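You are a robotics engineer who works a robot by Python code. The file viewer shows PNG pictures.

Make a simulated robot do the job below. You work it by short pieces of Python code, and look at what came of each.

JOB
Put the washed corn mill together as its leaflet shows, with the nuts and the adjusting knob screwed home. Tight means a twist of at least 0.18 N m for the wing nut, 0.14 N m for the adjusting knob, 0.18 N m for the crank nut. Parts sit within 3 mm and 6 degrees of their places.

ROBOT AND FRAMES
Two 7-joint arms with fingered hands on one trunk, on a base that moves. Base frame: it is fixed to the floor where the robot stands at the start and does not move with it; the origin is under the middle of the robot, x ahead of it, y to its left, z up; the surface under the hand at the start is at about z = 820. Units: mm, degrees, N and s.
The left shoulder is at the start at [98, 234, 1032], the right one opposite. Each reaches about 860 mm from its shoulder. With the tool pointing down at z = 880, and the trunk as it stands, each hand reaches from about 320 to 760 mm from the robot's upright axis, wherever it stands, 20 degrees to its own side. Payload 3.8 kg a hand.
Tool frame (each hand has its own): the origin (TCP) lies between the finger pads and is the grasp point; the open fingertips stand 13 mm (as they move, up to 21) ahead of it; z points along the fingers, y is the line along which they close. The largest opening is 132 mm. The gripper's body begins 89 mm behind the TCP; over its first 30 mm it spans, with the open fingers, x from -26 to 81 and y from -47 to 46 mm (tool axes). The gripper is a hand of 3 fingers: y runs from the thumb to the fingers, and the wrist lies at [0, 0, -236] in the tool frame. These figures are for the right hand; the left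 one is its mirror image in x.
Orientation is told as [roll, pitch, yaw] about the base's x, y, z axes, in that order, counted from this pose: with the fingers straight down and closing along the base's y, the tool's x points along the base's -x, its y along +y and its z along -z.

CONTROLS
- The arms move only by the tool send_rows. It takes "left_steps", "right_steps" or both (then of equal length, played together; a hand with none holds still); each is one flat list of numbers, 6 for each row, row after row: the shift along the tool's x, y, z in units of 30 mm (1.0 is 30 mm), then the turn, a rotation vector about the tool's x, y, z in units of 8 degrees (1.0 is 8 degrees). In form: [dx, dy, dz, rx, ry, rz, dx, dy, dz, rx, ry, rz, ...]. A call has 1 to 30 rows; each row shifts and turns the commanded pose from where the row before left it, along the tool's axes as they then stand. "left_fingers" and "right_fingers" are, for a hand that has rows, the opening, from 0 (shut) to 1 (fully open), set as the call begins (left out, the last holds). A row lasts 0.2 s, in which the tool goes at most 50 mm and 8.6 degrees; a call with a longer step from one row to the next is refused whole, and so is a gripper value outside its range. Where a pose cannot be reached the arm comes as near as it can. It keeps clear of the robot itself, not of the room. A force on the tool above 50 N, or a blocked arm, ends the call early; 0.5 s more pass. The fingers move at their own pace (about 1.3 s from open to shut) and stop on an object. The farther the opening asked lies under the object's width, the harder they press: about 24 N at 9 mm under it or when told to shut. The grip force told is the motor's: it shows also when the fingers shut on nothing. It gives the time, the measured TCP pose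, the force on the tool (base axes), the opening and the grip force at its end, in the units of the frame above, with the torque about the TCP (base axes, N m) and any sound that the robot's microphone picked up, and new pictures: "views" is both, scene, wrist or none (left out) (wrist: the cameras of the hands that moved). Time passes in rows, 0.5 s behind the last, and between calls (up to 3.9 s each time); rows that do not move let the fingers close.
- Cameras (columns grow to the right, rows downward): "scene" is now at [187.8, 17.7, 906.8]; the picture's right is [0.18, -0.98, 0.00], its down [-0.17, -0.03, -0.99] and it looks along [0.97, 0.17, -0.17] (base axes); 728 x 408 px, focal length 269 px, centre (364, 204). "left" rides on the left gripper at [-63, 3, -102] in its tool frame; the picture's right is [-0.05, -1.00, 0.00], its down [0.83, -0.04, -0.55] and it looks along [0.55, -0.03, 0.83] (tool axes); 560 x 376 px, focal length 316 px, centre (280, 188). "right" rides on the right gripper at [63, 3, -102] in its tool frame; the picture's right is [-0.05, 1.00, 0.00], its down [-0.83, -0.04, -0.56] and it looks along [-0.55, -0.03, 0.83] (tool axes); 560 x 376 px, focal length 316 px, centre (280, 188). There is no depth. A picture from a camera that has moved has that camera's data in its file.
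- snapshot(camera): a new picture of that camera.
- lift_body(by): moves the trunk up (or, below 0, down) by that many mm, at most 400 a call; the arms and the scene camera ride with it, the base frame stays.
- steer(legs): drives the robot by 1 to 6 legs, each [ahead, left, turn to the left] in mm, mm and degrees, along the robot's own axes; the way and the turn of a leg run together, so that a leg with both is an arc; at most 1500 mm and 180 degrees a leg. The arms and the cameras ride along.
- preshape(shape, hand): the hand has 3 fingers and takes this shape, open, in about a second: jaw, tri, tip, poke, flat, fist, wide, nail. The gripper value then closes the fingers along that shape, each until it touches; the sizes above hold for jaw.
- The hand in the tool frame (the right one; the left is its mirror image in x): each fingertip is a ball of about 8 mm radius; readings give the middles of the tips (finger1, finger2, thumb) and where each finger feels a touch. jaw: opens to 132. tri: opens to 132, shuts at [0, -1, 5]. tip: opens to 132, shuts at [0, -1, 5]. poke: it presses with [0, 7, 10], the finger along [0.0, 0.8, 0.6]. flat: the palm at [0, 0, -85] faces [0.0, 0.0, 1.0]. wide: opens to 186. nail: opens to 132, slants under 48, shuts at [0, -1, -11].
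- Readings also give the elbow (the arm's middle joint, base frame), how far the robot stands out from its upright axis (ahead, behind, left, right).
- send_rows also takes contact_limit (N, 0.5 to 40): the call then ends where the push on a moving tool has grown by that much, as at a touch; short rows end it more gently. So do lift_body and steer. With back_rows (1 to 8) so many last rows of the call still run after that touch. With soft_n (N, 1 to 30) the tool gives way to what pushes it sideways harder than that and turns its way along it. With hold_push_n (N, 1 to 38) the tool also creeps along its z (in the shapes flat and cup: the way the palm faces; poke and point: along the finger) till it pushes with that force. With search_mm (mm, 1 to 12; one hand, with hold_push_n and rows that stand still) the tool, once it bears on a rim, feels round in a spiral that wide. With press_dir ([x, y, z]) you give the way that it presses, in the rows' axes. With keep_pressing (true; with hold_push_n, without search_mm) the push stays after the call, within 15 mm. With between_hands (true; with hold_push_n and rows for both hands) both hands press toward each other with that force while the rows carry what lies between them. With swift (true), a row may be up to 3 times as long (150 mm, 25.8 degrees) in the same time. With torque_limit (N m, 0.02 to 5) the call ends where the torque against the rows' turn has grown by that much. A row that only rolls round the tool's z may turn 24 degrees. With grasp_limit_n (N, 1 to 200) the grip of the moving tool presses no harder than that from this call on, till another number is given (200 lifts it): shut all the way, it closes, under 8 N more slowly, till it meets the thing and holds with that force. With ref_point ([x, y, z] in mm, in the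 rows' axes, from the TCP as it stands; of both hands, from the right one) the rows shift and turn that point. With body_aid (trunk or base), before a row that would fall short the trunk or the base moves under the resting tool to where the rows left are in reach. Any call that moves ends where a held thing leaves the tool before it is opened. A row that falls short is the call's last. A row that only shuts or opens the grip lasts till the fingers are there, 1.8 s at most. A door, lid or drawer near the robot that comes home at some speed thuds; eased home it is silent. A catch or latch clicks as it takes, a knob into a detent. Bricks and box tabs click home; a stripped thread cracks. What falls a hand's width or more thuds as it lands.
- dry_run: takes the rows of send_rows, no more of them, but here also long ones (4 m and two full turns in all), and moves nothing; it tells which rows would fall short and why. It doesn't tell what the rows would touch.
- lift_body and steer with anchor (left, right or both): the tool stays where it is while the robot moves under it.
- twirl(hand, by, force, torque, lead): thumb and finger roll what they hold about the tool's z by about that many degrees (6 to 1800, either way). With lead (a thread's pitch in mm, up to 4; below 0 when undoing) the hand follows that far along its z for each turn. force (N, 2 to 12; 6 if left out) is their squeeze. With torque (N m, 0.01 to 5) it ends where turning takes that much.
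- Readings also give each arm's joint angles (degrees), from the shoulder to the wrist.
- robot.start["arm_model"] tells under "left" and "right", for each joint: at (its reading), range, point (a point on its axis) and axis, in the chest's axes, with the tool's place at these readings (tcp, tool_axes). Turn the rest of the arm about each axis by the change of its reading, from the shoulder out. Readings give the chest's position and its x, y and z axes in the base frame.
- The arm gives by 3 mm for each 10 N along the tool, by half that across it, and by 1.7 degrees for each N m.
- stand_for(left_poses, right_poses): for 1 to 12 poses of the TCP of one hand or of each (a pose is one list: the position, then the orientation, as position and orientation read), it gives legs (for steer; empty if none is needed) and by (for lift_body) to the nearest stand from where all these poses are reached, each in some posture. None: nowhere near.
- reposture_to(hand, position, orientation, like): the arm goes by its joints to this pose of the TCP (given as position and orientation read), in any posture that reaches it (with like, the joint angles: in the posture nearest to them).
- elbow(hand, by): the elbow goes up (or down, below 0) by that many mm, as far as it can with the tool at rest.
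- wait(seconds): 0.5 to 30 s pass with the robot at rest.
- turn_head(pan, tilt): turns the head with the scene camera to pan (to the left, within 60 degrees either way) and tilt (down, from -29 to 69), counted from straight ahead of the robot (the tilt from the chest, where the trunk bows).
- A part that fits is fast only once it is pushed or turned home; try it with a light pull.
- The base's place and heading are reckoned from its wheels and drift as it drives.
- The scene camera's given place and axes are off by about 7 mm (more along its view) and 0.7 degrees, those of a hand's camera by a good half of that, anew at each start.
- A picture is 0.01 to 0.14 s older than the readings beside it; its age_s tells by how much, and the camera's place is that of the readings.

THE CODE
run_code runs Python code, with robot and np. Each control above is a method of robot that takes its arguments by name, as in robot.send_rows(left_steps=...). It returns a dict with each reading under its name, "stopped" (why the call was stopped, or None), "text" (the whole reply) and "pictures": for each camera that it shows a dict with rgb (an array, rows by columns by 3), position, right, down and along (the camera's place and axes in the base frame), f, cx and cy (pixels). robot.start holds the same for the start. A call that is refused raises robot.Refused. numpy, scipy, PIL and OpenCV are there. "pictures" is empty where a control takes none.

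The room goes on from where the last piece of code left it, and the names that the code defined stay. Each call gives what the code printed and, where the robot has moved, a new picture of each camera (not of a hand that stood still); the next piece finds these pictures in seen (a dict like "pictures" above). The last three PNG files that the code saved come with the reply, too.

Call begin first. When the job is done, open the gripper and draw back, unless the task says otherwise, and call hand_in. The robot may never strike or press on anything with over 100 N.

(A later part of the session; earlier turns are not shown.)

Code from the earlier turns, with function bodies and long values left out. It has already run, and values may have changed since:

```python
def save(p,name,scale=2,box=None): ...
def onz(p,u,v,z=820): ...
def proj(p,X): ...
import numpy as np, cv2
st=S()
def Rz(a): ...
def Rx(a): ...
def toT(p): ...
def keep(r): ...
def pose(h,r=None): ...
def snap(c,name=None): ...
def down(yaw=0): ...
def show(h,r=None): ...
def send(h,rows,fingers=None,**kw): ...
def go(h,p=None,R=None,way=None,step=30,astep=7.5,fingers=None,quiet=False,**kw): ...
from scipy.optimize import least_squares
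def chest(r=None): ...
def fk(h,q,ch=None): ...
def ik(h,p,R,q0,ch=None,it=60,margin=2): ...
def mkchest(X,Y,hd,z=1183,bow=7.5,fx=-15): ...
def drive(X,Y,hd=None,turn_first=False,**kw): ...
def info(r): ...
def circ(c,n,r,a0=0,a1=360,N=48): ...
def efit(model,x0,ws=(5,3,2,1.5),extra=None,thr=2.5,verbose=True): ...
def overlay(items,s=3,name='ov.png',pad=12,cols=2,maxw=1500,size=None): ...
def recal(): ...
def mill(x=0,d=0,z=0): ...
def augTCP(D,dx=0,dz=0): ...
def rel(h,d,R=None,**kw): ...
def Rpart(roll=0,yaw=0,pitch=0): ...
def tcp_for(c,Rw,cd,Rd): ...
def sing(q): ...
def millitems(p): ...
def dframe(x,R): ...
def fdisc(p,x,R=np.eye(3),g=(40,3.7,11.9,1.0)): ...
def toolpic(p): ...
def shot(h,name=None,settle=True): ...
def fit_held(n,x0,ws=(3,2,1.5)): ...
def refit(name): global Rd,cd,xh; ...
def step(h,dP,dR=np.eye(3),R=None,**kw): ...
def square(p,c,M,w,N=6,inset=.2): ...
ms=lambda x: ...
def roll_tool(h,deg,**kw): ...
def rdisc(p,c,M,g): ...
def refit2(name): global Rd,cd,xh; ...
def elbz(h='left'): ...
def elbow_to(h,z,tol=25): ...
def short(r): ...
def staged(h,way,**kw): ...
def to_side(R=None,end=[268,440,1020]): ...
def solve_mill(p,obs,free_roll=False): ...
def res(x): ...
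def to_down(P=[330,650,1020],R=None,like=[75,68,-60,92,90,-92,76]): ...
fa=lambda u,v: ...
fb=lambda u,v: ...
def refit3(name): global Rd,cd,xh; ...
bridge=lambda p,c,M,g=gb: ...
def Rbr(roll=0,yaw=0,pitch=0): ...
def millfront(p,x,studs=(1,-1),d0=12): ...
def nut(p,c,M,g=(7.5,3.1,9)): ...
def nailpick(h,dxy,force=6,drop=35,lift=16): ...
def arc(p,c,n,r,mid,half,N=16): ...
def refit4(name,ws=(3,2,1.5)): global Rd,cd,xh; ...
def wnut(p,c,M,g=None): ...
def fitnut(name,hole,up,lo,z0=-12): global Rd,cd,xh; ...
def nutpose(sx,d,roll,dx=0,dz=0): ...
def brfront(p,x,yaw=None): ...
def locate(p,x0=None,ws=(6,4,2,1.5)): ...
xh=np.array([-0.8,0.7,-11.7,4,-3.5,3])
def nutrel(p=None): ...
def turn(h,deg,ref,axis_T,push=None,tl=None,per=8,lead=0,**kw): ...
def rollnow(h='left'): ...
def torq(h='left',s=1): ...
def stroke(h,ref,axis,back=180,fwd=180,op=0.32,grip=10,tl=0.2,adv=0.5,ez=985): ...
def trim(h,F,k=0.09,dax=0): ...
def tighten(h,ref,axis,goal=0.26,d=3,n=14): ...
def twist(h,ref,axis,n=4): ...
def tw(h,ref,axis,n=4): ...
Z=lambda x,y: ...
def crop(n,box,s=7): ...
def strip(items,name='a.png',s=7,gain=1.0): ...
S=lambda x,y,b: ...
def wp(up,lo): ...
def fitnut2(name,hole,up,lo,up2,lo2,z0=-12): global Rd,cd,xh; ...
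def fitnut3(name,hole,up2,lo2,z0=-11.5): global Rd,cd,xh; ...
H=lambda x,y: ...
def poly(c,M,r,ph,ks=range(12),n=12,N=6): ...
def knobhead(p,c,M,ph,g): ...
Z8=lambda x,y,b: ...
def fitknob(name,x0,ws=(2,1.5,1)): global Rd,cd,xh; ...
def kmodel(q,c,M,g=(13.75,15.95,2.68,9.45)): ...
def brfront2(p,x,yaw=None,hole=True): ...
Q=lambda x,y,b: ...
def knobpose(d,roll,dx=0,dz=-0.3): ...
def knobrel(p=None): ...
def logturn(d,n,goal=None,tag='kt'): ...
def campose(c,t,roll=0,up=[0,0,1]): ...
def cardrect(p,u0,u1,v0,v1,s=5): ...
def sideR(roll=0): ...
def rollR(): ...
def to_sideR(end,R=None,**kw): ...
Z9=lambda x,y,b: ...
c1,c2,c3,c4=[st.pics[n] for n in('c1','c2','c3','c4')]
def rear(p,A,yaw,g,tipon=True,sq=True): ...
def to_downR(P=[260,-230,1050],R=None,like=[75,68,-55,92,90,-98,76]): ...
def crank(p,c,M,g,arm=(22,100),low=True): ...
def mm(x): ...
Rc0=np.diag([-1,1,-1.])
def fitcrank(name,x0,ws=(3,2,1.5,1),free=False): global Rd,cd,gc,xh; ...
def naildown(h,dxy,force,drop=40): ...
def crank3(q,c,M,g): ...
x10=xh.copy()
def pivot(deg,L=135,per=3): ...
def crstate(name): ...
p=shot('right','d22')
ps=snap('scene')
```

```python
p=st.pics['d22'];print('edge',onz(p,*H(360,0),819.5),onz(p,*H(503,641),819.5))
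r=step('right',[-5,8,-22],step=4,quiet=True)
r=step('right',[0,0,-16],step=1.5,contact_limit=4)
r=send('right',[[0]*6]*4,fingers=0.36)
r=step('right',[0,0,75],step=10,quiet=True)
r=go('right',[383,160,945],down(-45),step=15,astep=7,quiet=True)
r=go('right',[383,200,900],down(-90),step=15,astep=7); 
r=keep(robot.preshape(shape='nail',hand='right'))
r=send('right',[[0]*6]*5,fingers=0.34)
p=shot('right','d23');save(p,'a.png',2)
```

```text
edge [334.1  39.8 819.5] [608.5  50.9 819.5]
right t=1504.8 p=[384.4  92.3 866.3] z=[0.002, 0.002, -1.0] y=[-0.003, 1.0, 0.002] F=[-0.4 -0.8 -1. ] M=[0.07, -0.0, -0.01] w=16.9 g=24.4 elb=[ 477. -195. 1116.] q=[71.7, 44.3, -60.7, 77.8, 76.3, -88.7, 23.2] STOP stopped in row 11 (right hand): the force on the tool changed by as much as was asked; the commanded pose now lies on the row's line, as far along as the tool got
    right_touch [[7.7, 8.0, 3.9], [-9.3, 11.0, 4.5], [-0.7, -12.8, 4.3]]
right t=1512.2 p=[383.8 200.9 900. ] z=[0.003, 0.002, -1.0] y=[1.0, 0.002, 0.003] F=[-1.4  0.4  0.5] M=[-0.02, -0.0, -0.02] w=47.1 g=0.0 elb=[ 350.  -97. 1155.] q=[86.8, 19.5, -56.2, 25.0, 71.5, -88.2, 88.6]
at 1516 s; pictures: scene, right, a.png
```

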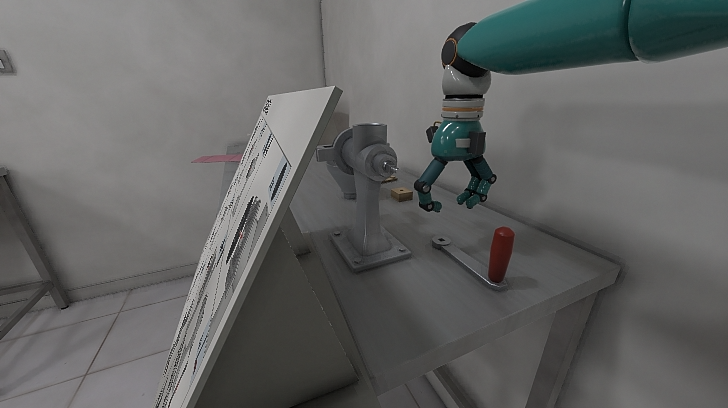

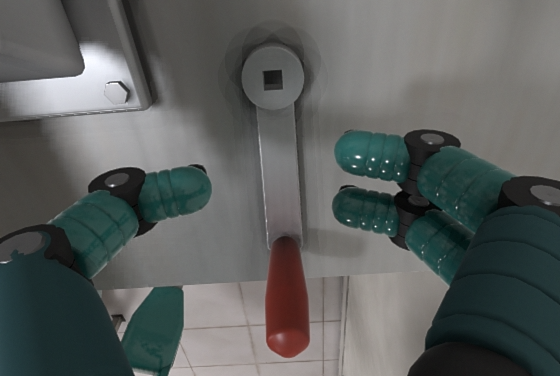

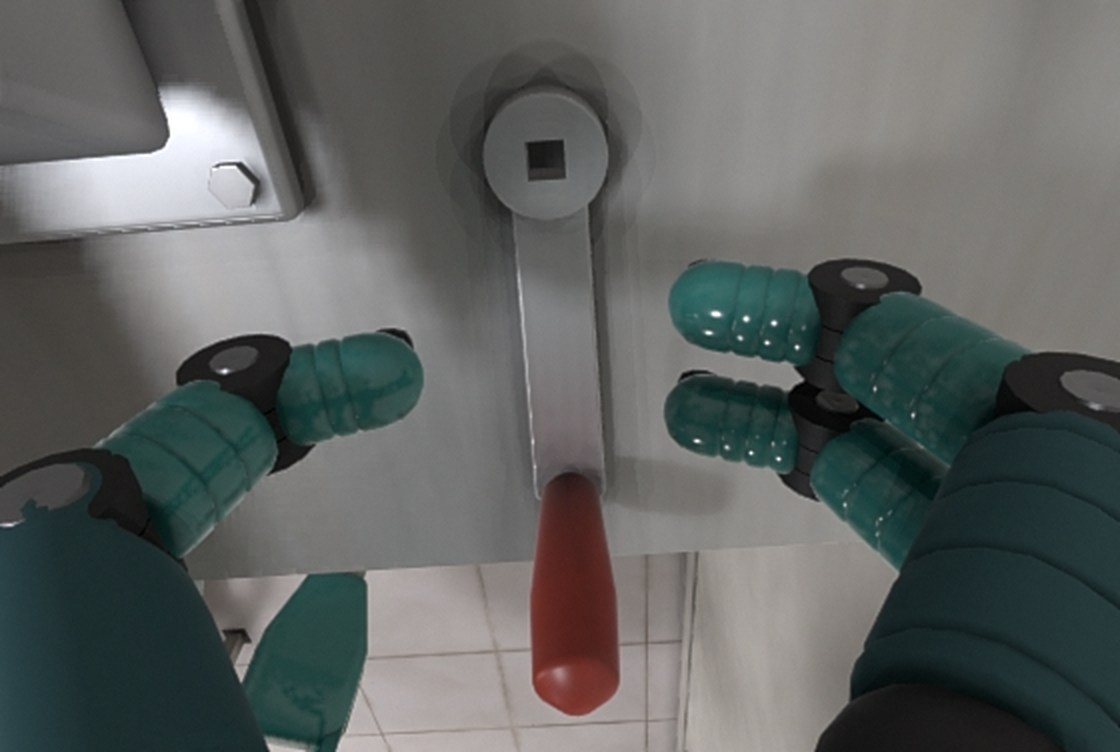

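```python
p=st.pics['d23'];hub=onz(p,*H(546,160),831.2);b=onz(p,*H(568,440),828.3);print(hub,np.degrees(np.arctan2(*(b-hub)[1::-1])),'bolt',onz(p,*H(231,184),835.3),'edge',onz(p,*H(450,565),819.5))
print(chest()[0] if isinstance(chest(),tuple) else chest())
def pivpose(hub,th,L=138):
    R=Rx(th)@down(-90);F=np.array([hub[0],hub[1]-L,819.5]);return F+R@np.array([L,0,3.0]),R
print(pivpose(hub,0),pivpose(hub,90))
for S_,z in [((10.6,-328,68),1183),((10.6,-328,68),1110),((20,-295,66),1183),((45,-305,68),1183),((40,-310,72),1183),((-20,-300,66),1130)]:
    ch=mkchest(*S_,z=z);q=np.array(st.last['right_joint angles']);print(S_,z)
    for th in (0,30,60,90):
        q,e=ik('right',*pivpose(hub,th),q,ch);o=fk('right',q,ch);print('   ',th,q.round(),round(e,1),o[2][3].round() if len(o)>2 else '')
```

```text
[384.  216.8 831.2] -88.52083514693425 bolt [298.8 215.3 835.3] edge [331.6  39.3 819.5]
[   2.  -347.8 1184.8]
(array([384. , 216.8, 816.5]), array([[-0.,  1.,  0.],
       [ 1.,  0.,  0.],
       [ 0.,  0., -1.]])) (array([384. ,  81.8, 957.5]), array([[-0.,  1.,  0.],
       [ 0.,  0.,  1.],
       [ 1.,  0., -0.]]))
(10.6, -328, 68) 1183
    0 [ 82.  20. -68.  29.  79. -78.  92.] 18.8 [ 359. -101. 1115.]
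    30 [ 72.  47. -65.  82.  63. -59. 121.] 0.0 [ 489. -196. 1122.]
    60 [ 53.  62. -57. 113.  21. -43. 152.] 0.0 [ 539. -308. 1093.]
    90 [ 13.  49. -29. 119. -36. -22. 170.] 0.1 [ 474. -440.  960.]
(10.6, -328, 68) 1110
    0 [ 92.  12. -59.   7.  74. -84.  80.] 4.4 [ 303.  -75. 1091.]
    30 [ 96.  16. -44.   4.  70. -80.  72.] 85.5 [ 322.  -77. 1129.]
    60 [ 91.  28. -13.   4.  75. -81.  39.] 181.6 [ 402. -110. 1129.]
    90 [ 57.  22.  18.   4. 133. -94. -46.] 205.0 [ 415. -182.  944.]
(20, -295, 66) 1183
    0 [ 80.  17. -58.  28.  69. -82.  91.] 0.1 [ 361.  -77. 1107.]
    30 [ 64.  45. -54.  90.  56. -67. 121.] 0.3 [ 499. -194. 1082.]
    60 [ 43.  58. -45. 118.  22. -48. 141.] 0.3 [ 535. -312. 1048.]
    90 [  8.  45. -25. 123. -29. -19. 157.] 0.0 [ 457. -444.  942.]
(45, -305, 68) 1183
    0 [ 79.  18. -58.  32.  69. -82.  95.] 0.1 [ 385.  -78. 1103.]
    30 [ 64.  44. -54.  91.  54. -68. 125.] 0.1 [ 518. -185. 1082.]
    60 [ 44.  57. -48. 120.  18. -52. 146.] 0.2 [ 558. -297. 1047.]
    90 [  9.  46. -30. 125. -37. -26. 165.] 0.0 [ 493. -433.  946.]
(40, -310, 72) 1183
    0 [ 76.  25. -57.  41.  69. -84. 100.] 0.1 [ 406.  -78. 1097.]
    30 [ 61.  50. -53.  94.  54. -68. 126.] 0.0 [ 525. -182. 1085.]
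    60 [ 40.  61. -45. 122.  17. -52. 149.] 0.2 [ 564. -293. 1056.]
    90 [  5.  49. -27. 126. -40. -27. 169.] 0.0 [ 500. -430.  955.]
(-20, -300, 66) 1130
    0 [ 86.  18. -56.  21.  71. -85.  84.] 0.2 [ 324.  -74. 1088.]
    30 [ 67.  49. -49.  87.  62. -70. 114.] 0.0 [ 471. -202. 1057.]
    60 [ 45.  63. -39. 116.  36. -47. 133.] 0.0 [ 510. -324. 1028.]
    90 [ 11.  52. -19. 125. -10. -20. 149.] 0.0 [ 451. -444.  923.]
at 1516 s; pictures: none, as the robot has not moved
```

```python
for S_ in [(-150,-280,48),(-170,-250,45),(-200,-250,42)]:
    ch=mkchest(*S_);q=np.array([64,45,-54,90,56,-67,100.]);print(S_)
    for th in (30,45,60,75,90):
        q,e=ik('right',*pivpose(hub,th),q,ch);o=fk('right',q,ch);print('   ',th,q.round(),round(e,1),o[2][3].round())
    q,e=ik('right',[258,165,989],sideR(0),q,ch);o=fk('right',q,ch);print('   mount',q.round(),round(e,1),o[2][3].round())
r=drive(22,-290,66,anchor='right')
R=down(-88.5)
r=go('right',hub-R@[0,1.2,0]+[0,0,14],R,step=10);p=shot('right','d24');save(p,'a.png',2);print(st.last['right_fingertips']);info(r)
```

```text
(-150, -280, 48)
    30 [ 81.  20. -50.  31.  75. -59.  67.] 0.2 [ 260. -189. 1118.]
    45 [ 68.  35. -47.  63.  72. -49.  79.] 0.1 [ 314. -279. 1079.]
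    60 [ 56.  43. -43.  78.  71. -35.  79.] 0.0 [ 327. -348. 1049.]
    75 [ 46.  47. -39.  86.  82. -17.  66.] 0.2 [ 322. -403. 1023.]
    90 [ 29.  31. -14.  86. 105. -26.  22.] 0.0 [ 247. -420.  933.]
   mount [ 33.  18. -21.  95.  51. -22.  68.] 0.2 [ 201. -354.  911.]
(-170, -250, 45)
    30 [ 80.  21. -50.  31.  77. -60.  64.] 0.2 [ 245. -182. 1118.]
    45 [ 68.  35. -47.  62.  75. -49.  73.] 0.1 [ 293. -274. 1079.]
    60 [ 56.  42. -41.  76.  77. -36.  71.] 0.0 [ 301. -342. 1047.]
    75 [ 44.  44. -34.  83.  92. -23.  52.] 0.1 [ 288. -394. 1010.]
    90 [ 31.  34. -15.  83. 115. -28.  15.] 0.0 [ 232. -412.  944.]
   mount [ 56.  47. -65.  97. 123.  17.  33.] 0.0 [ 306. -360. 1050.]
(-200, -250, 42)
    30 [ 88.  10. -62.   4.  98. -57.  45.] 33.3 [ 167. -150. 1141.]
    45 [ 87.  15. -50.   4. 104. -55.  31.] 20.2 [ 191. -168. 1146.]
    60 [ 82.  19. -31.   4. 110. -59.  10.] 48.1 [ 217. -198. 1132.]
    75 [ 74.  22. -13.   4. 117. -66. -11.] 61.7 [ 232. -230. 1100.]
    90 [ 67.  22.  -1.   4. 126. -75. -28.] 59.9 [ 232. -255. 1062.]
   mount [ 70.   8.   2.   4. 126. -70. -34.] 98.0 [ 184. -196. 1061.]
base [  22.1 -289.9   66.1] None [684.0, 280.0, 592.0, 356.0]
right t=1520.1 p=[384.6 216.  844.8] z=[0.004, -0.002, -1.0] y=[1.0, 0.021, 0.003] F=[0.5 1.  0.3] M=[0.03, -0.01, -0.02] w=42.4 g=0.0 elb=[ 380.  -82. 1116.] q=[80.7, 20.0, -58.4, 34.6, 70.6, -85.0, 93.0] 
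[[11.8, 30.5, -10.0], [-12.2, 30.2, -10.8], [-0.1, -31.2, -12.8]]
  > right joints allow a turn about the tool's z of: [80.0, -260.0]
at 1521 s; pictures: scene, right, left, a.png
```

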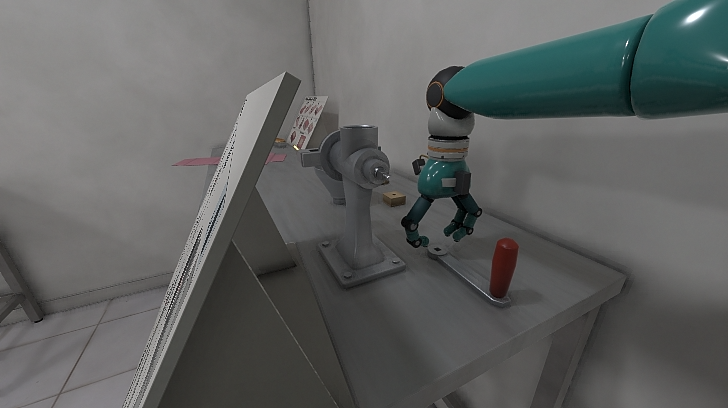

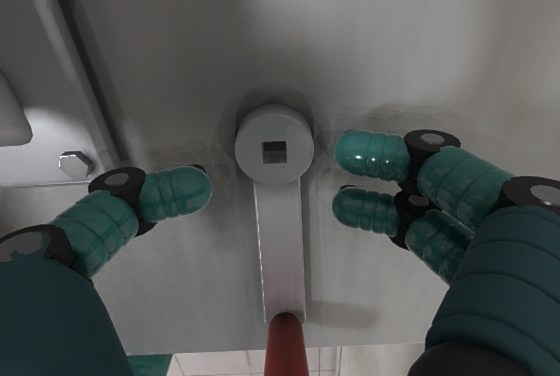

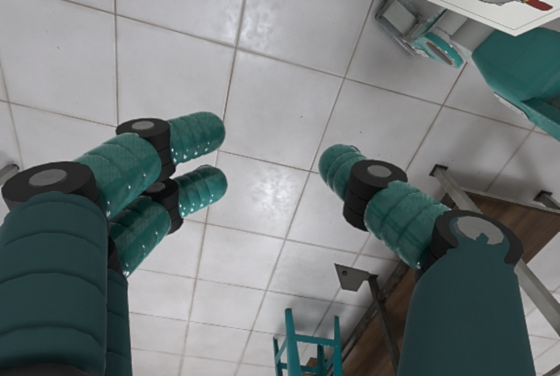

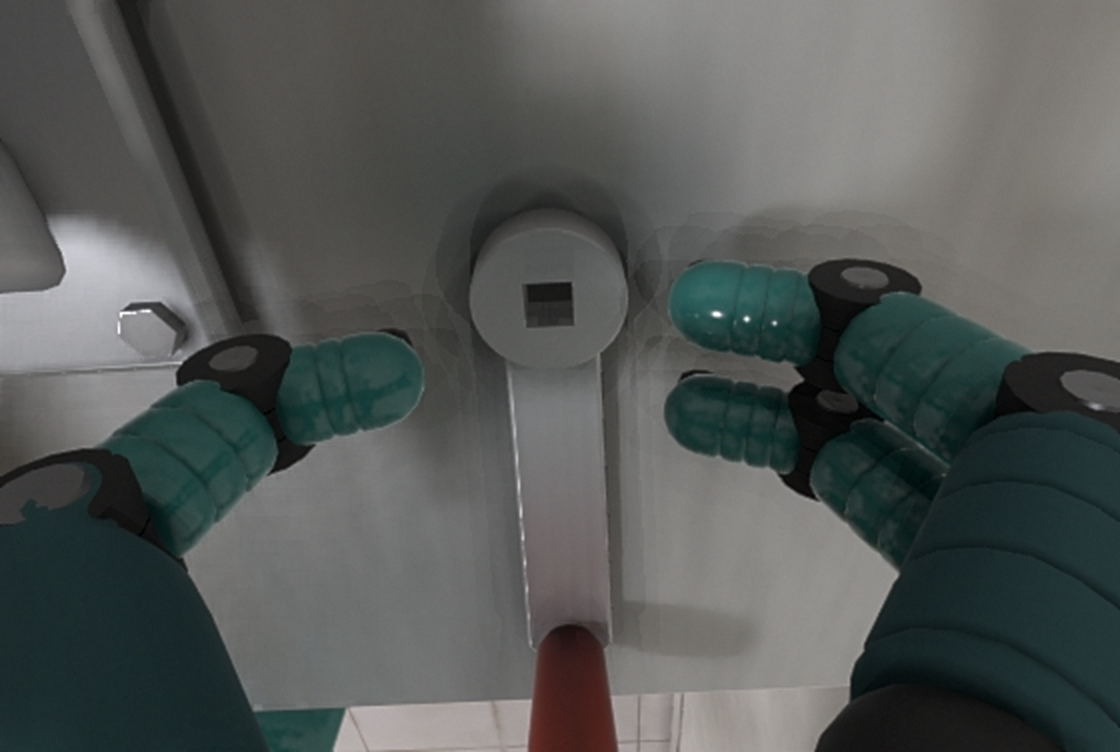

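```python
p=st.pics['d24'];P,R=p['tool'];hub=onz(p,*H(548.5,304),831.2);print(R.T@(hub-P))
d=hub-R@[0,1.0,0]-P
r=naildown('right',d[:2],24);info(r)
p=shot('right','d25');it=fitcrank('d25',x10)
if r['right_gripper_width']>20:
    r=step('right',[0,0,0.8],quiet=True)
    r=pivot(15,L=138); it=crstate('d26')
    r=pivot(18,L=138); it=crstate('d27'); overlay(it,s=4,name='b.png'); show('right')
```

```text
[ 1.5  1.4 14.6]
touch [383.5 219.7 817.6] True [[10.8, 26.1, -2.3], [-12.2, 25.8, -2.1], None]
right t=1527.9 p=[382.5 219.1 816.7] z=[0.005, 0.0, -1.0] y=[1.0, 0.021, 0.005] F=[-0.9  0.8  3.6] M=[-0.02, -0.05, -0.03] w=25.5 g=24.0 elb=[ 354.  -74. 1109.] q=[80.3, 15.7, -58.3, 26.0, 69.6, -81.1, 89.1] 
    right_touch [[7.1, 13.8, -4.5], [-7.0, 16.4, -6.2], [-0.9, -16.9, -8.7]]
[[12.1, 17.8, -10.1], [-11.9, 21.0, -10.9], [-0.1, -22.6, -11.3]]
  > left_mean force: [0.02, 0.01, 0.12]
  > right_mean force: [0.08, 0.11, 2.46]
  > right joints allow a turn about the tool's z of: [80.0, -260.0]
fit n 99 med 0.146
d25 [-0.46, 0.69, -14.99, -0.63, -1.15, 1.04] [0.17, 0.03, 0.25, 0.36, 0.34, 0.06]
P [384.  214.7 850.9] tilt 14.7 F [ 0.  -0.5 -0.9] Mt [-0.012, -0.011, 0.035] w 24.8
fit n 108 med 0.246
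d26 [-1.5, 0.77, -13.23, -1.16, -1.65, 1.52] [0.21, 0.04, 0.31, 0.61, 0.42, 0.06]
P [383.3 196.4 892.2] tilt 32.8 F [-0.3  0.8 -0. ] Mt [-0.014, -0.023, -0.009] w 24.5
fit n 96 med 0.168
d27 [-0.5, 0.73, -14.27, -1.81, -2.01, 1.58] [0.21, 0.03, 0.3, 0.6, 0.41, 0.06]
right t=1535.2 p=[383.3 196.4 892.2] z=[-0.013, 0.542, -0.841] y=[1.0, 0.022, -0.001] F=[-0.2  0.7  0. ] M=[-0.02, -0.01, -0.01] w=24.5 g=17.0 elb=[ 504. -208. 1079.] q=[61.2, 46.3, -51.7, 92.6, 54.0, -65.2, 119.8] 
    right_touch [[6.8, 13.9, -4.3], [-7.5, 17.0, -7.2], [-0.4, -17.3, -10.9]]
at 1535 s; pictures: scene, right, b.png
```

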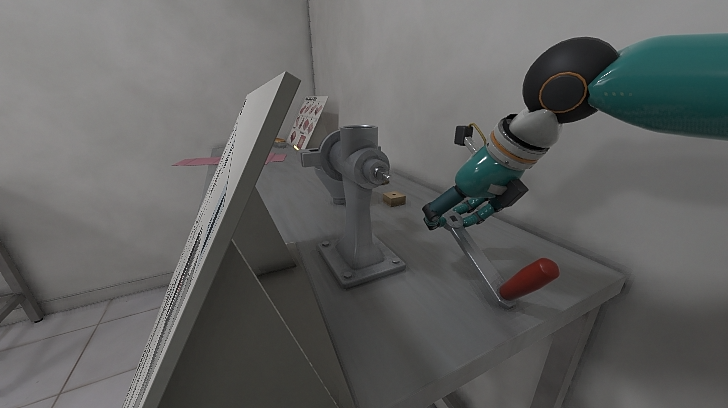

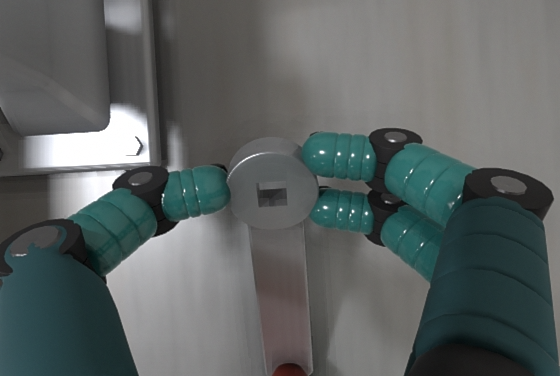

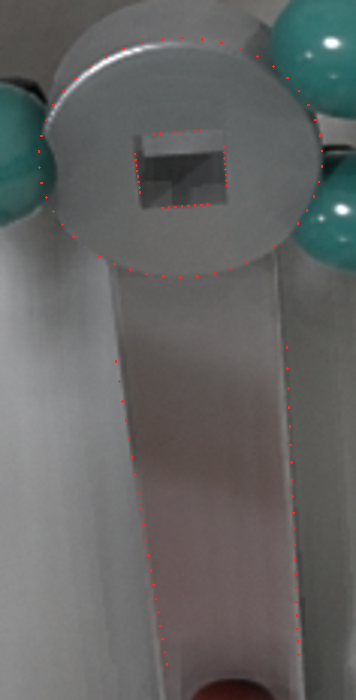

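```python
r=pivot(9,L=138); show('right')
r=drive(-150,-285,48,anchor='right'); it=crstate('d28'); show('right')
```

```text
right t=1536.2 p=[383.1 184.3 910.3] z=[-0.013, 0.67, -0.742] y=[1.0, 0.022, 0.001] F=[-0.1 -0.4 -0.6] M=[-0.05, -0.0, -0.01] w=24.6 g=16.6 elb=[ 519. -241. 1068.] q=[55.1, 50.8, -48.8, 102.7, 45.7, -59.7, 125.4] 
    right_touch [[7.5, 13.7, -5.2], [-6.3, 15.5, -6.8], [-0.7, -16.8, -10.5]]
base [-152.1 -284.6   47.9] None [748.0, 280.0, 592.0, 390.0]
P [378.9 187.6 908.7] tilt 41.8 F [ 0.3 -0.3 -1. ] Mt [-0.014, -0.004, -0.003] w 24.5
fit n 98 med 0.212
d28 [-0.83, 0.53, -14.05, -1.34, -2.4, 1.52] [0.18, 0.03, 0.27, 0.49, 0.43, 0.09]
right t=1544.5 p=[378.9 187.6 908.7] z=[-0.02, 0.666, -0.745] y=[1.0, 0.029, -0.001] F=[-0.2  0.2  0.3] M=[0.0, 0.0, -0.01] w=24.5 g=16.9 elb=[ 293. -255. 1095.] q=[72.2, 30.6, -49.9, 51.6, 77.2, -50.1, 71.8] 
    right_touch [[8.0, 13.2, -5.9], [-7.3, 16.2, -7.5], [-0.1, -17.1, -11.2]]
at 1545 s; pictures: scene, right, left
```

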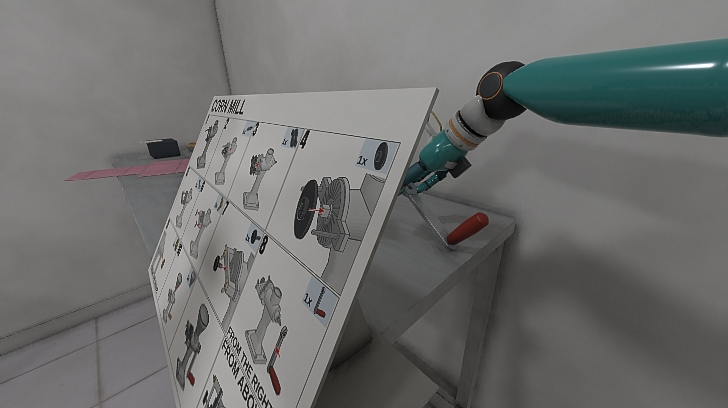

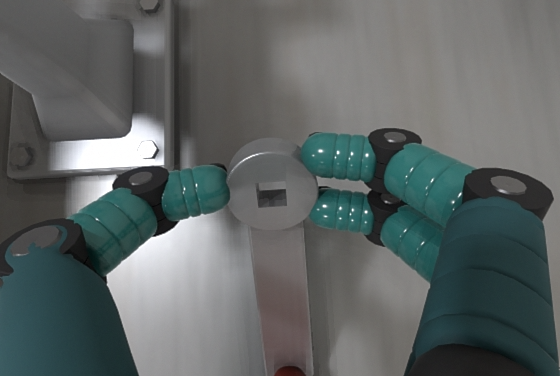

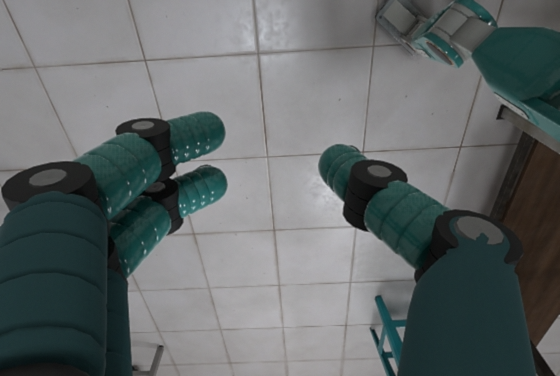

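```python
for i,d in enumerate((18,15,13)):
    r=pivot(d,L=138); it=crstate(f'd{29+i}'); print('   ',short(r),st.last['right_grip_force'],np.round(st.last['right_joint angles']),toT(st.last['right_elbow']).round())
    if short(r) or abs(xh[4]+2)>5 or xh[2]>-12.3: break
overlay(it,s=4,name='b.png')
```

```text
P [380.2 156.7 937.5] tilt 59.5 F [-0.3  1.2  3.1] Mt [-0.016, -0.043, 0.045] w 24.6
fit n 96 med 0.142
d29 [-0.8, 0.77, -14.13, -1.86, -3.86, 1.02] [0.2, 0.04, 0.31, 0.46, 0.39, 0.05]
    None 24.0 [ 58.  41. -43.  73.  76. -35.  74.] [ 320. -338. 1054.]
P [380.5 122.6 954.2] tilt 74.9 F [0.  0.8 5.8] Mt [-0.023, -0.087, 0.043] w 24.6
fit n 92 med 0.241
d30 [-0.64, 0.87, -14.11, -3.01, -5.47, 1.03] [0.23, 0.05, 0.35, 0.58, 0.44, 0.06]
    None 24.3 [ 46.  43. -35.  81.  88. -22.  56.] [ 309. -393. 1013.]
P [383.2  90.9 961. ] tilt 88.0 F [0.  0.3 8.6] Mt [0.01, -0.091, 0.012] w 24.5
fit n 92 med 0.213
d31 [-0.14, 0.84, -14.57, -3.64, -4.47, 1.28] [0.2, 0.04, 0.3, 0.54, 0.45, 0.06]
    None 24.3 [ 33.  34. -18.  82. 108. -26.  23.] [ 263. -415.  950.]
at 1553 s; pictures: scene, right, b.png
```

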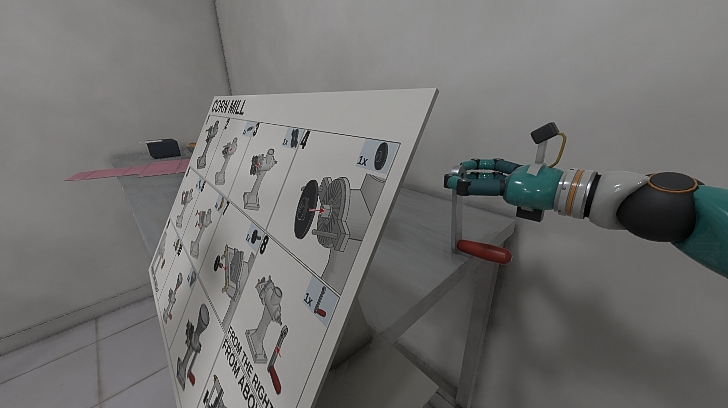

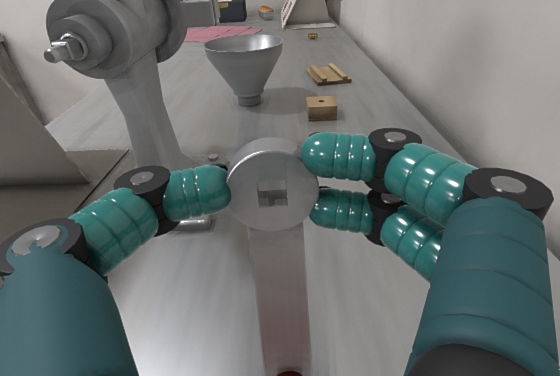

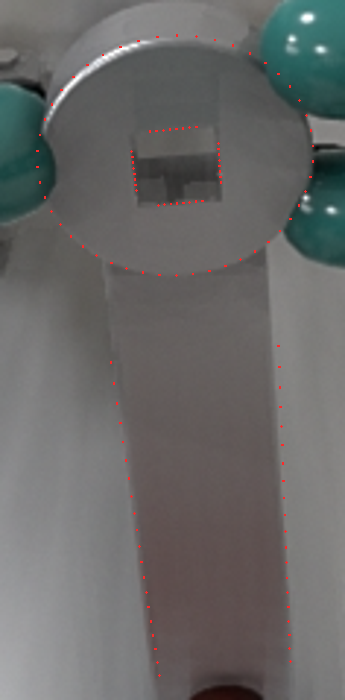

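```python
r=step('right',[0,0,6],step=1.5,quiet=True); it=crstate('d32')
r=step('right',[0,8,24],step=4,quiet=True); keep(robot.wait(seconds=2)); it=crstate('d33'); show('right')
overlay(it,s=4,name='b.png')
ps=snap('scene'); save(ps,'a.png',7,box=(420,100,600,260))
```

```text
P [383.5  90.8 963. ] tilt 88.0 F [-0.3 -0.3 -2.3] Mt [0.004, 0.077, 0.009] w 24.7
fit n 95 med 0.148
d32 [-1.0, 0.46, -14.63, -2.46, 0.34, 1.73] [0.21, 0.04, 0.31, 0.44, 0.36, 0.05]
P [382.4  99.6 987.8] tilt 87.9 F [-0.3  0.5 -2. ] Mt [0.02, 0.107, 0.006] w 24.4
fit n 101 med 0.157
d33 [-1.09, 0.48, -14.48, -2.66, -0.05, 1.45] [0.2, 0.04, 0.29, 0.38, 0.36, 0.06]
right t=1561.4 p=[382.4  99.6 987.8] z=[-0.033, 0.999, -0.037] y=[0.999, 0.033, -0.001] F=[-0.4  0.6 -1.4] M=[0.11, -0.0, 0.04] w=24.4 g=24.1 elb=[ 280. -414.  972.] q=[36.3, 37.4, -21.6, 84.1, 106.7, -22.3, 29.3] 
    right_touch [[6.5, 12.7, -4.1], [-7.7, 15.4, -6.5], [-1.3, -17.2, -10.6]]
at 1561 s; pictures: scene, right, b.png, a.png
```

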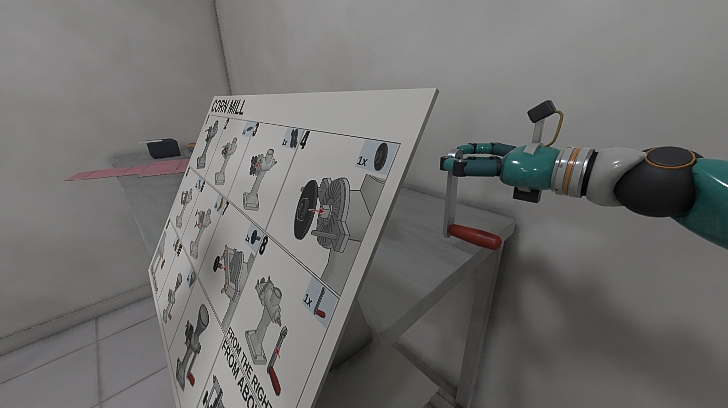

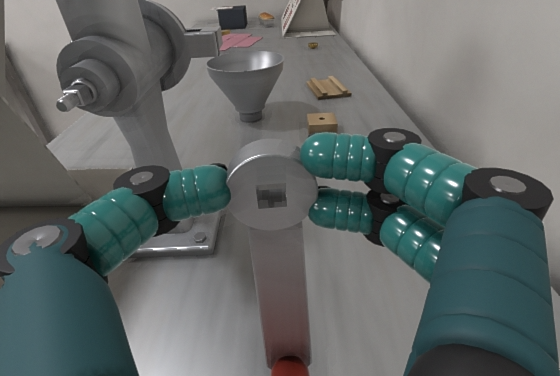

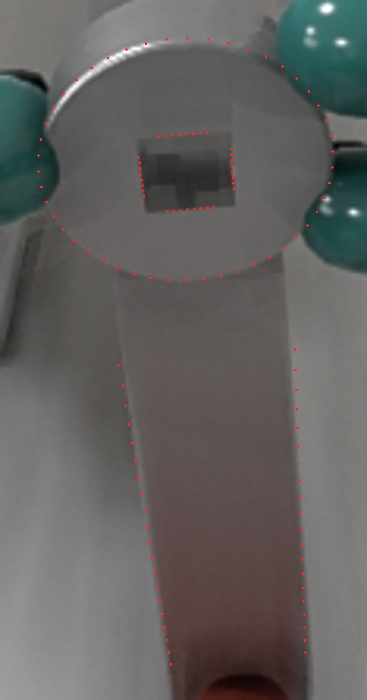

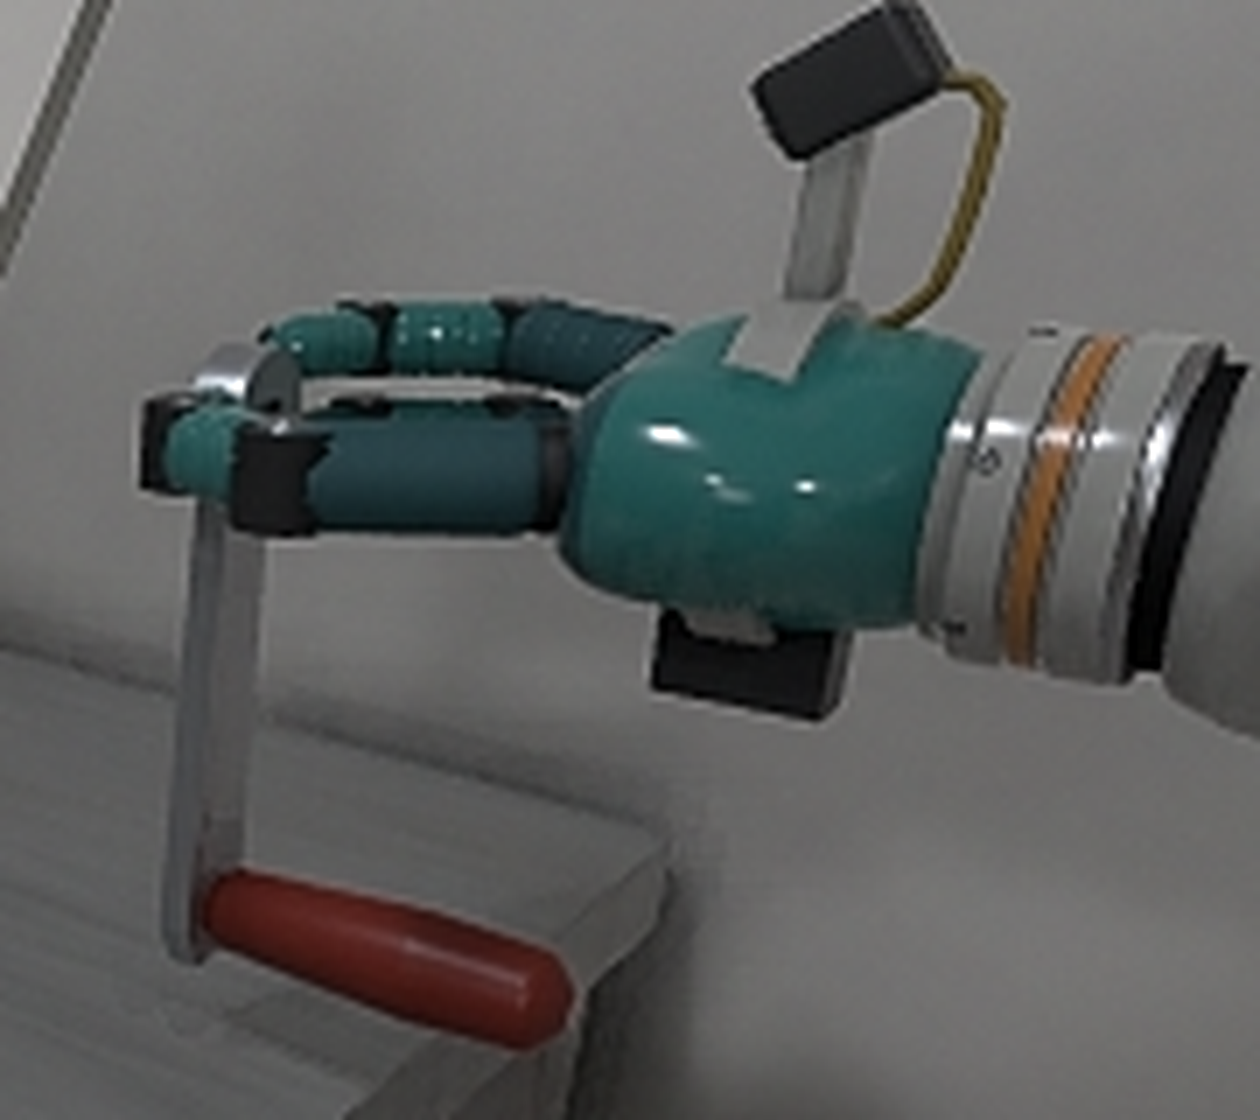

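```python
r=go('right',[320,100,988],Rz(1.5)@sideR(0),step=8,astep=2,quiet=True)
r=drive(-240,-255,41,anchor='right')
r=go('right',[259,125,975],Rz(1.5)@sideR(0),step=8,astep=2);info(r)
it=crstate('d34');p=st.pics['d34'];save(p,'a.png',2)
def rear2(p,A,yaw=None,parts='tsbB'):
    M=Rz(st.ry if yaw is None else yaw);a=M[:,1];s1,s3,r3,s4,r4=st.rg;o=[]
    if 't' in parts: o.append((p,*circ(A,a,2.9,N=14)))
    if 's' in parts: o+=square(p,A+a*s1,np.column_stack([M[:,0],M[:,2],-a]),10,N=5)
    if 'b' in parts: o.append((p,*circ(A+a*s3,a,r3,N=40)))
    if 'B' in parts: o.append((p,*circ(A+a*s4,a,r4,N=60)))
    return o
overlay(rear2(p,st.A),s=6,name='b.png')
```

```text
base [-244.1 -255.7   41.5] None [689.0, 280.0, 592.0, 436.0]
right t=1569.2 p=[260.7 127.  974.6] z=[-0.023, 1.0, -0.005] y=[1.0, 0.023, -0.0] F=[ 0.5  0.2 -4. ] M=[0.08, 0.01, 0.02] w=23.9 g=23.6 elb=[ 148. -384.  947.] q=[38.6, 26.9, -23.8, 81.8, 102.3, -23.4, 26.3] 
    right_touch [[7.0, 13.3, -5.0], [-7.3, 16.0, -7.4], [-1.0, -17.9, -11.7]]
  > right joints allow a turn about the tool's z of: [190.0, -200.0]
P [260.8 126.9 975.1] tilt 89.8 F [ 0.3 -0.1 -2.7] Mt [-0.0, 0.081, -0.019] w 23.9
fit n 98 med 0.148
d34 [-1.5, 0.61, -14.15, -2.89, -0.09, 1.82] [0.19, 0.03, 0.29, 0.43, 0.37, 0.07]
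at 1571 s; pictures: scene, right, left, a.png, b.png
```

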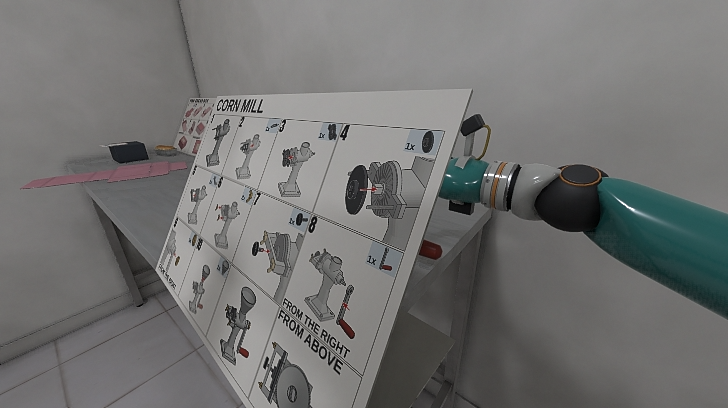

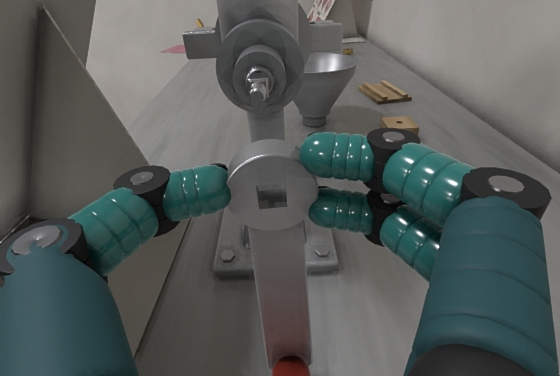

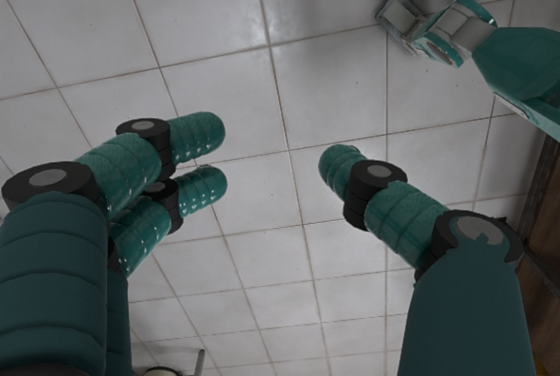

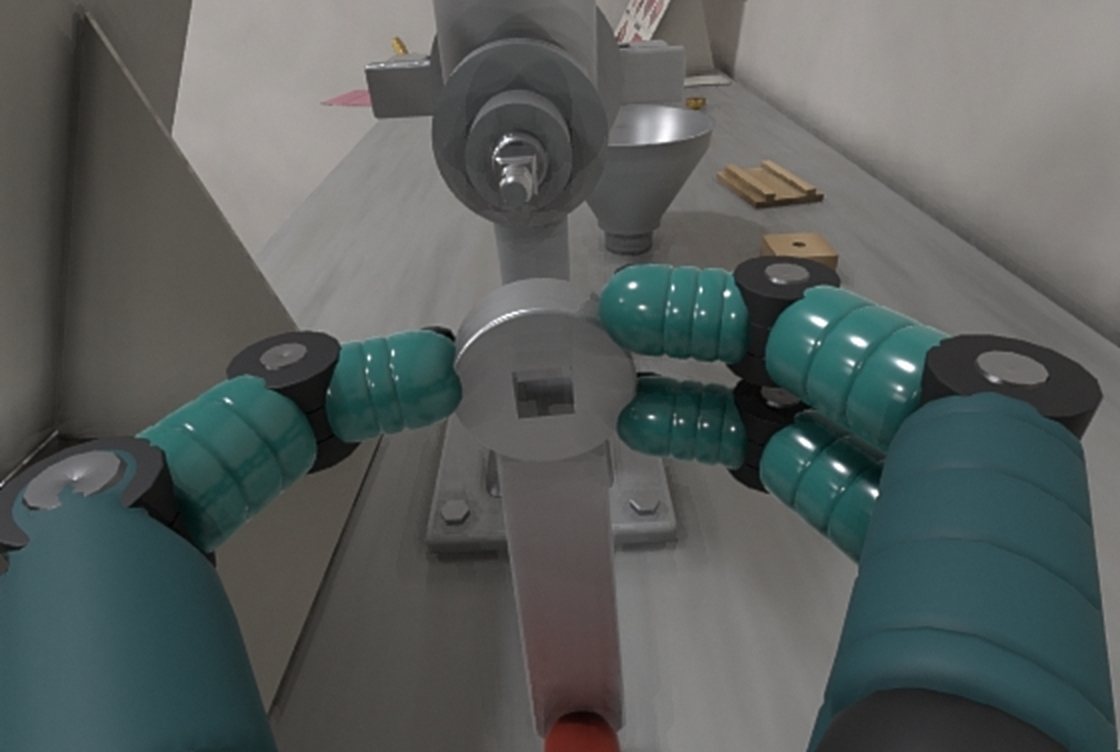

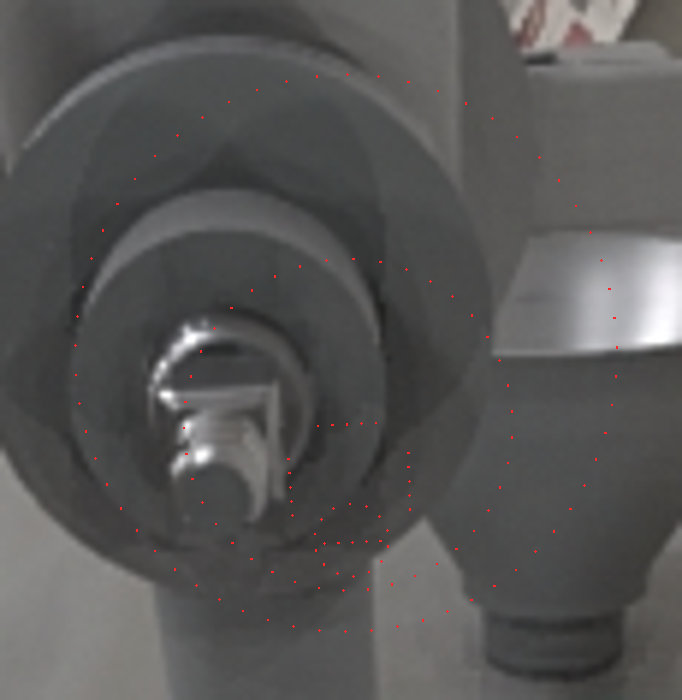

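```python
M0=Rz(st.ry)
LM={'bl':onz(c2,*H(468,503),835.3),'br':onz(c2,*H(654,494),835.3),'hop':onz(c2,*H(631.5,254),819.5),'cr1':onz(c2,*H(752,210),819.5),'cr2':onz(c2,*H(821,203),819.5),'tip':st.A.copy()}
st.LM={k:M0.T@(v-st.A) for k,v in LM.items()};print({k:v.round(1).tolist() for k,v in st.LM.items()})
def solveA(p,obs,yprior=1.5,w=0.5):
    f=lambda x:np.r_[np.concatenate([proj(p,x[:3]+Rz(x[3])@st.LM[k])-np.array(H(*u)) for k,u in obs.items()]),(x[3]-yprior)*w]
    s=least_squares(f,[*st.A,yprior]);print(s.x.round(2).tolist(),s.fun.round(1));return s.x
p=st.pics['d34']
x=solveA(p,{'tip':(515,192),'bl':(453,511),'br':(645,506),'hop':(628,252),'cr1':(754,207),'cr2':(823,200)})
A=efit(lambda y:rear2(p,y,x[3]),x[:3],ws=(2,1.5,1));print(A,efit.sd)
overlay(rear2(p,A,x[3]),s=6,name='b.png')
```

```text
{'bl': [-42.3, 47.7, -154.5], 'br': [41.4, 46.9, -154.5], 'hop': [69.8, 355.6, -170.3], 'cr1': [200.8, 448.3, -170.3], 'cr2': [272.6, 457.4, -170.3], 'tip': [0.0, 0.0, 0.0]}
[252.16, 168.69, 992.38, 2.3] [-0.1  0.3  0.   0.8 -0.  -0.9  0.5 -0.2 -0.5 -0.3  0.3 -0.4  0.4]
fit n 105 med 0.112
[252.  171.8 991. ] [0.  0.2 0.1]
at 1571 s; pictures: b.png
```

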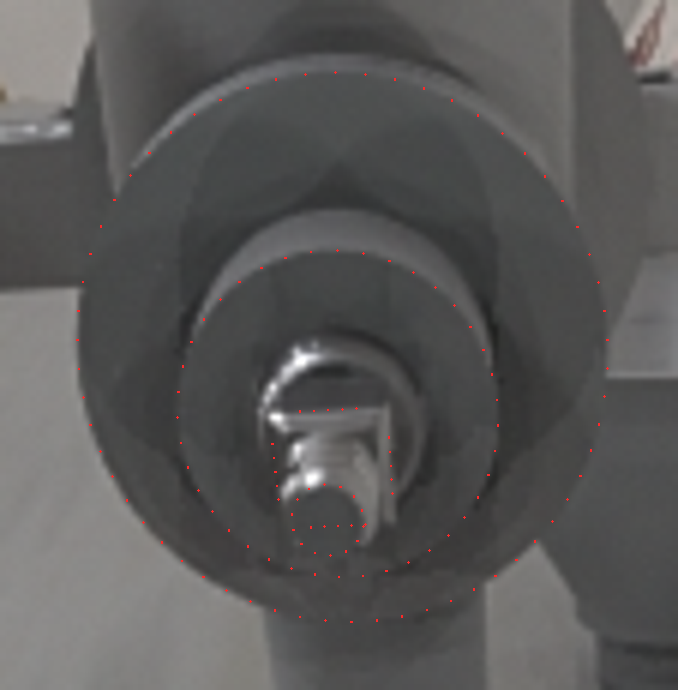

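```python
st.A=A.copy();st.ry=2.3
def rax(): return Rz(st.ry)[:,1]
bias=np.array([0,0,0,-0.85,-1.5,0])
def crankframe(): return dframe(xh-bias,Rc0)
def crankpose(s_in,dx=0,dz=0):
    a=rax();n=-a;x_=np.array([0,0,-1.]);Rw=np.column_stack([x_,np.cross(n,x_),n]);c_,R_=crankframe()
    return tcp_for(st.A+a*(s_in-11.7)+Rz(st.ry)@[dx,0,dz],Rw,c_,R_)
def crankrel(p=None):
    P,R=p['tool'] if p else pose('right');c_,R_=crankframe();M=Rz(st.ry).T;Rw=M@R@R_
    return M@(P+R@(c_-11.7*R_[:,2])-st.A), np.degrees([np.arcsin(-Rw[0,2]),np.arcsin(-Rw[2,2]),np.arcsin(Rw[0,0])]).round(1)
print(crankrel(p))
P,R=crankpose(-22);print(P,R.round(3).tolist())
r=go('right',P,R,step=6,astep=1.5)
it=crstate('d35');p=st.pics['d35']
A=efit(lambda y:rear2(p,y),st.A,ws=(3,2,1.5,1));print(A,efit.sd);st.A=A.copy();print(crankrel(p))
overlay(rear2(p,A),s=6,name='b.png');save(p,'a.png',2)
```

```text
(array([  5.6, -47.9, -16.3]), array([-1.1,  1.2,  1.8]))
[252.7 152.3 992.2] [[0.031, 1.0, -0.005], [0.025, 0.004, 1.0], [0.999, -0.031, -0.025]]
right t=1572.4 p=[251.8 150.6 990.3] z=[-0.009, 1.0, -0.02] y=[0.999, 0.008, -0.031] F=[-0.1  0.9 -2.4] M=[0.05, 0.0, -0.03] w=23.9 g=23.5 elb=[ 168. -371.  968.] q=[43.9, 29.0, -30.6, 82.0, 96.1, -17.5, 39.8] 
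    right_touch [[7.2, 12.8, -4.7], [-7.9, 15.5, -7.9], [-1.0, -16.5, -11.0]]
P [251.7 150.5 990.4] tilt 88.8 F [ 0.1 -0.1 -2.4] Mt [0.012, 0.063, -0.009] w 23.9
fit n 88 med 0.171
d35 [-1.31, 0.64, -14.48, -3.17, 0.48, 1.57] [0.23, 0.04, 0.34, 0.67, 0.39, 0.08]
fit n 82 med 0.098
[251.6 171.9 989.2] [0.  0.2 0.1]
(array([ -1.4, -23.7,   0.8]), array([-0.3,  0.9, -0.2]))
at 1574 s; pictures: scene, right, b.png, a.png
```

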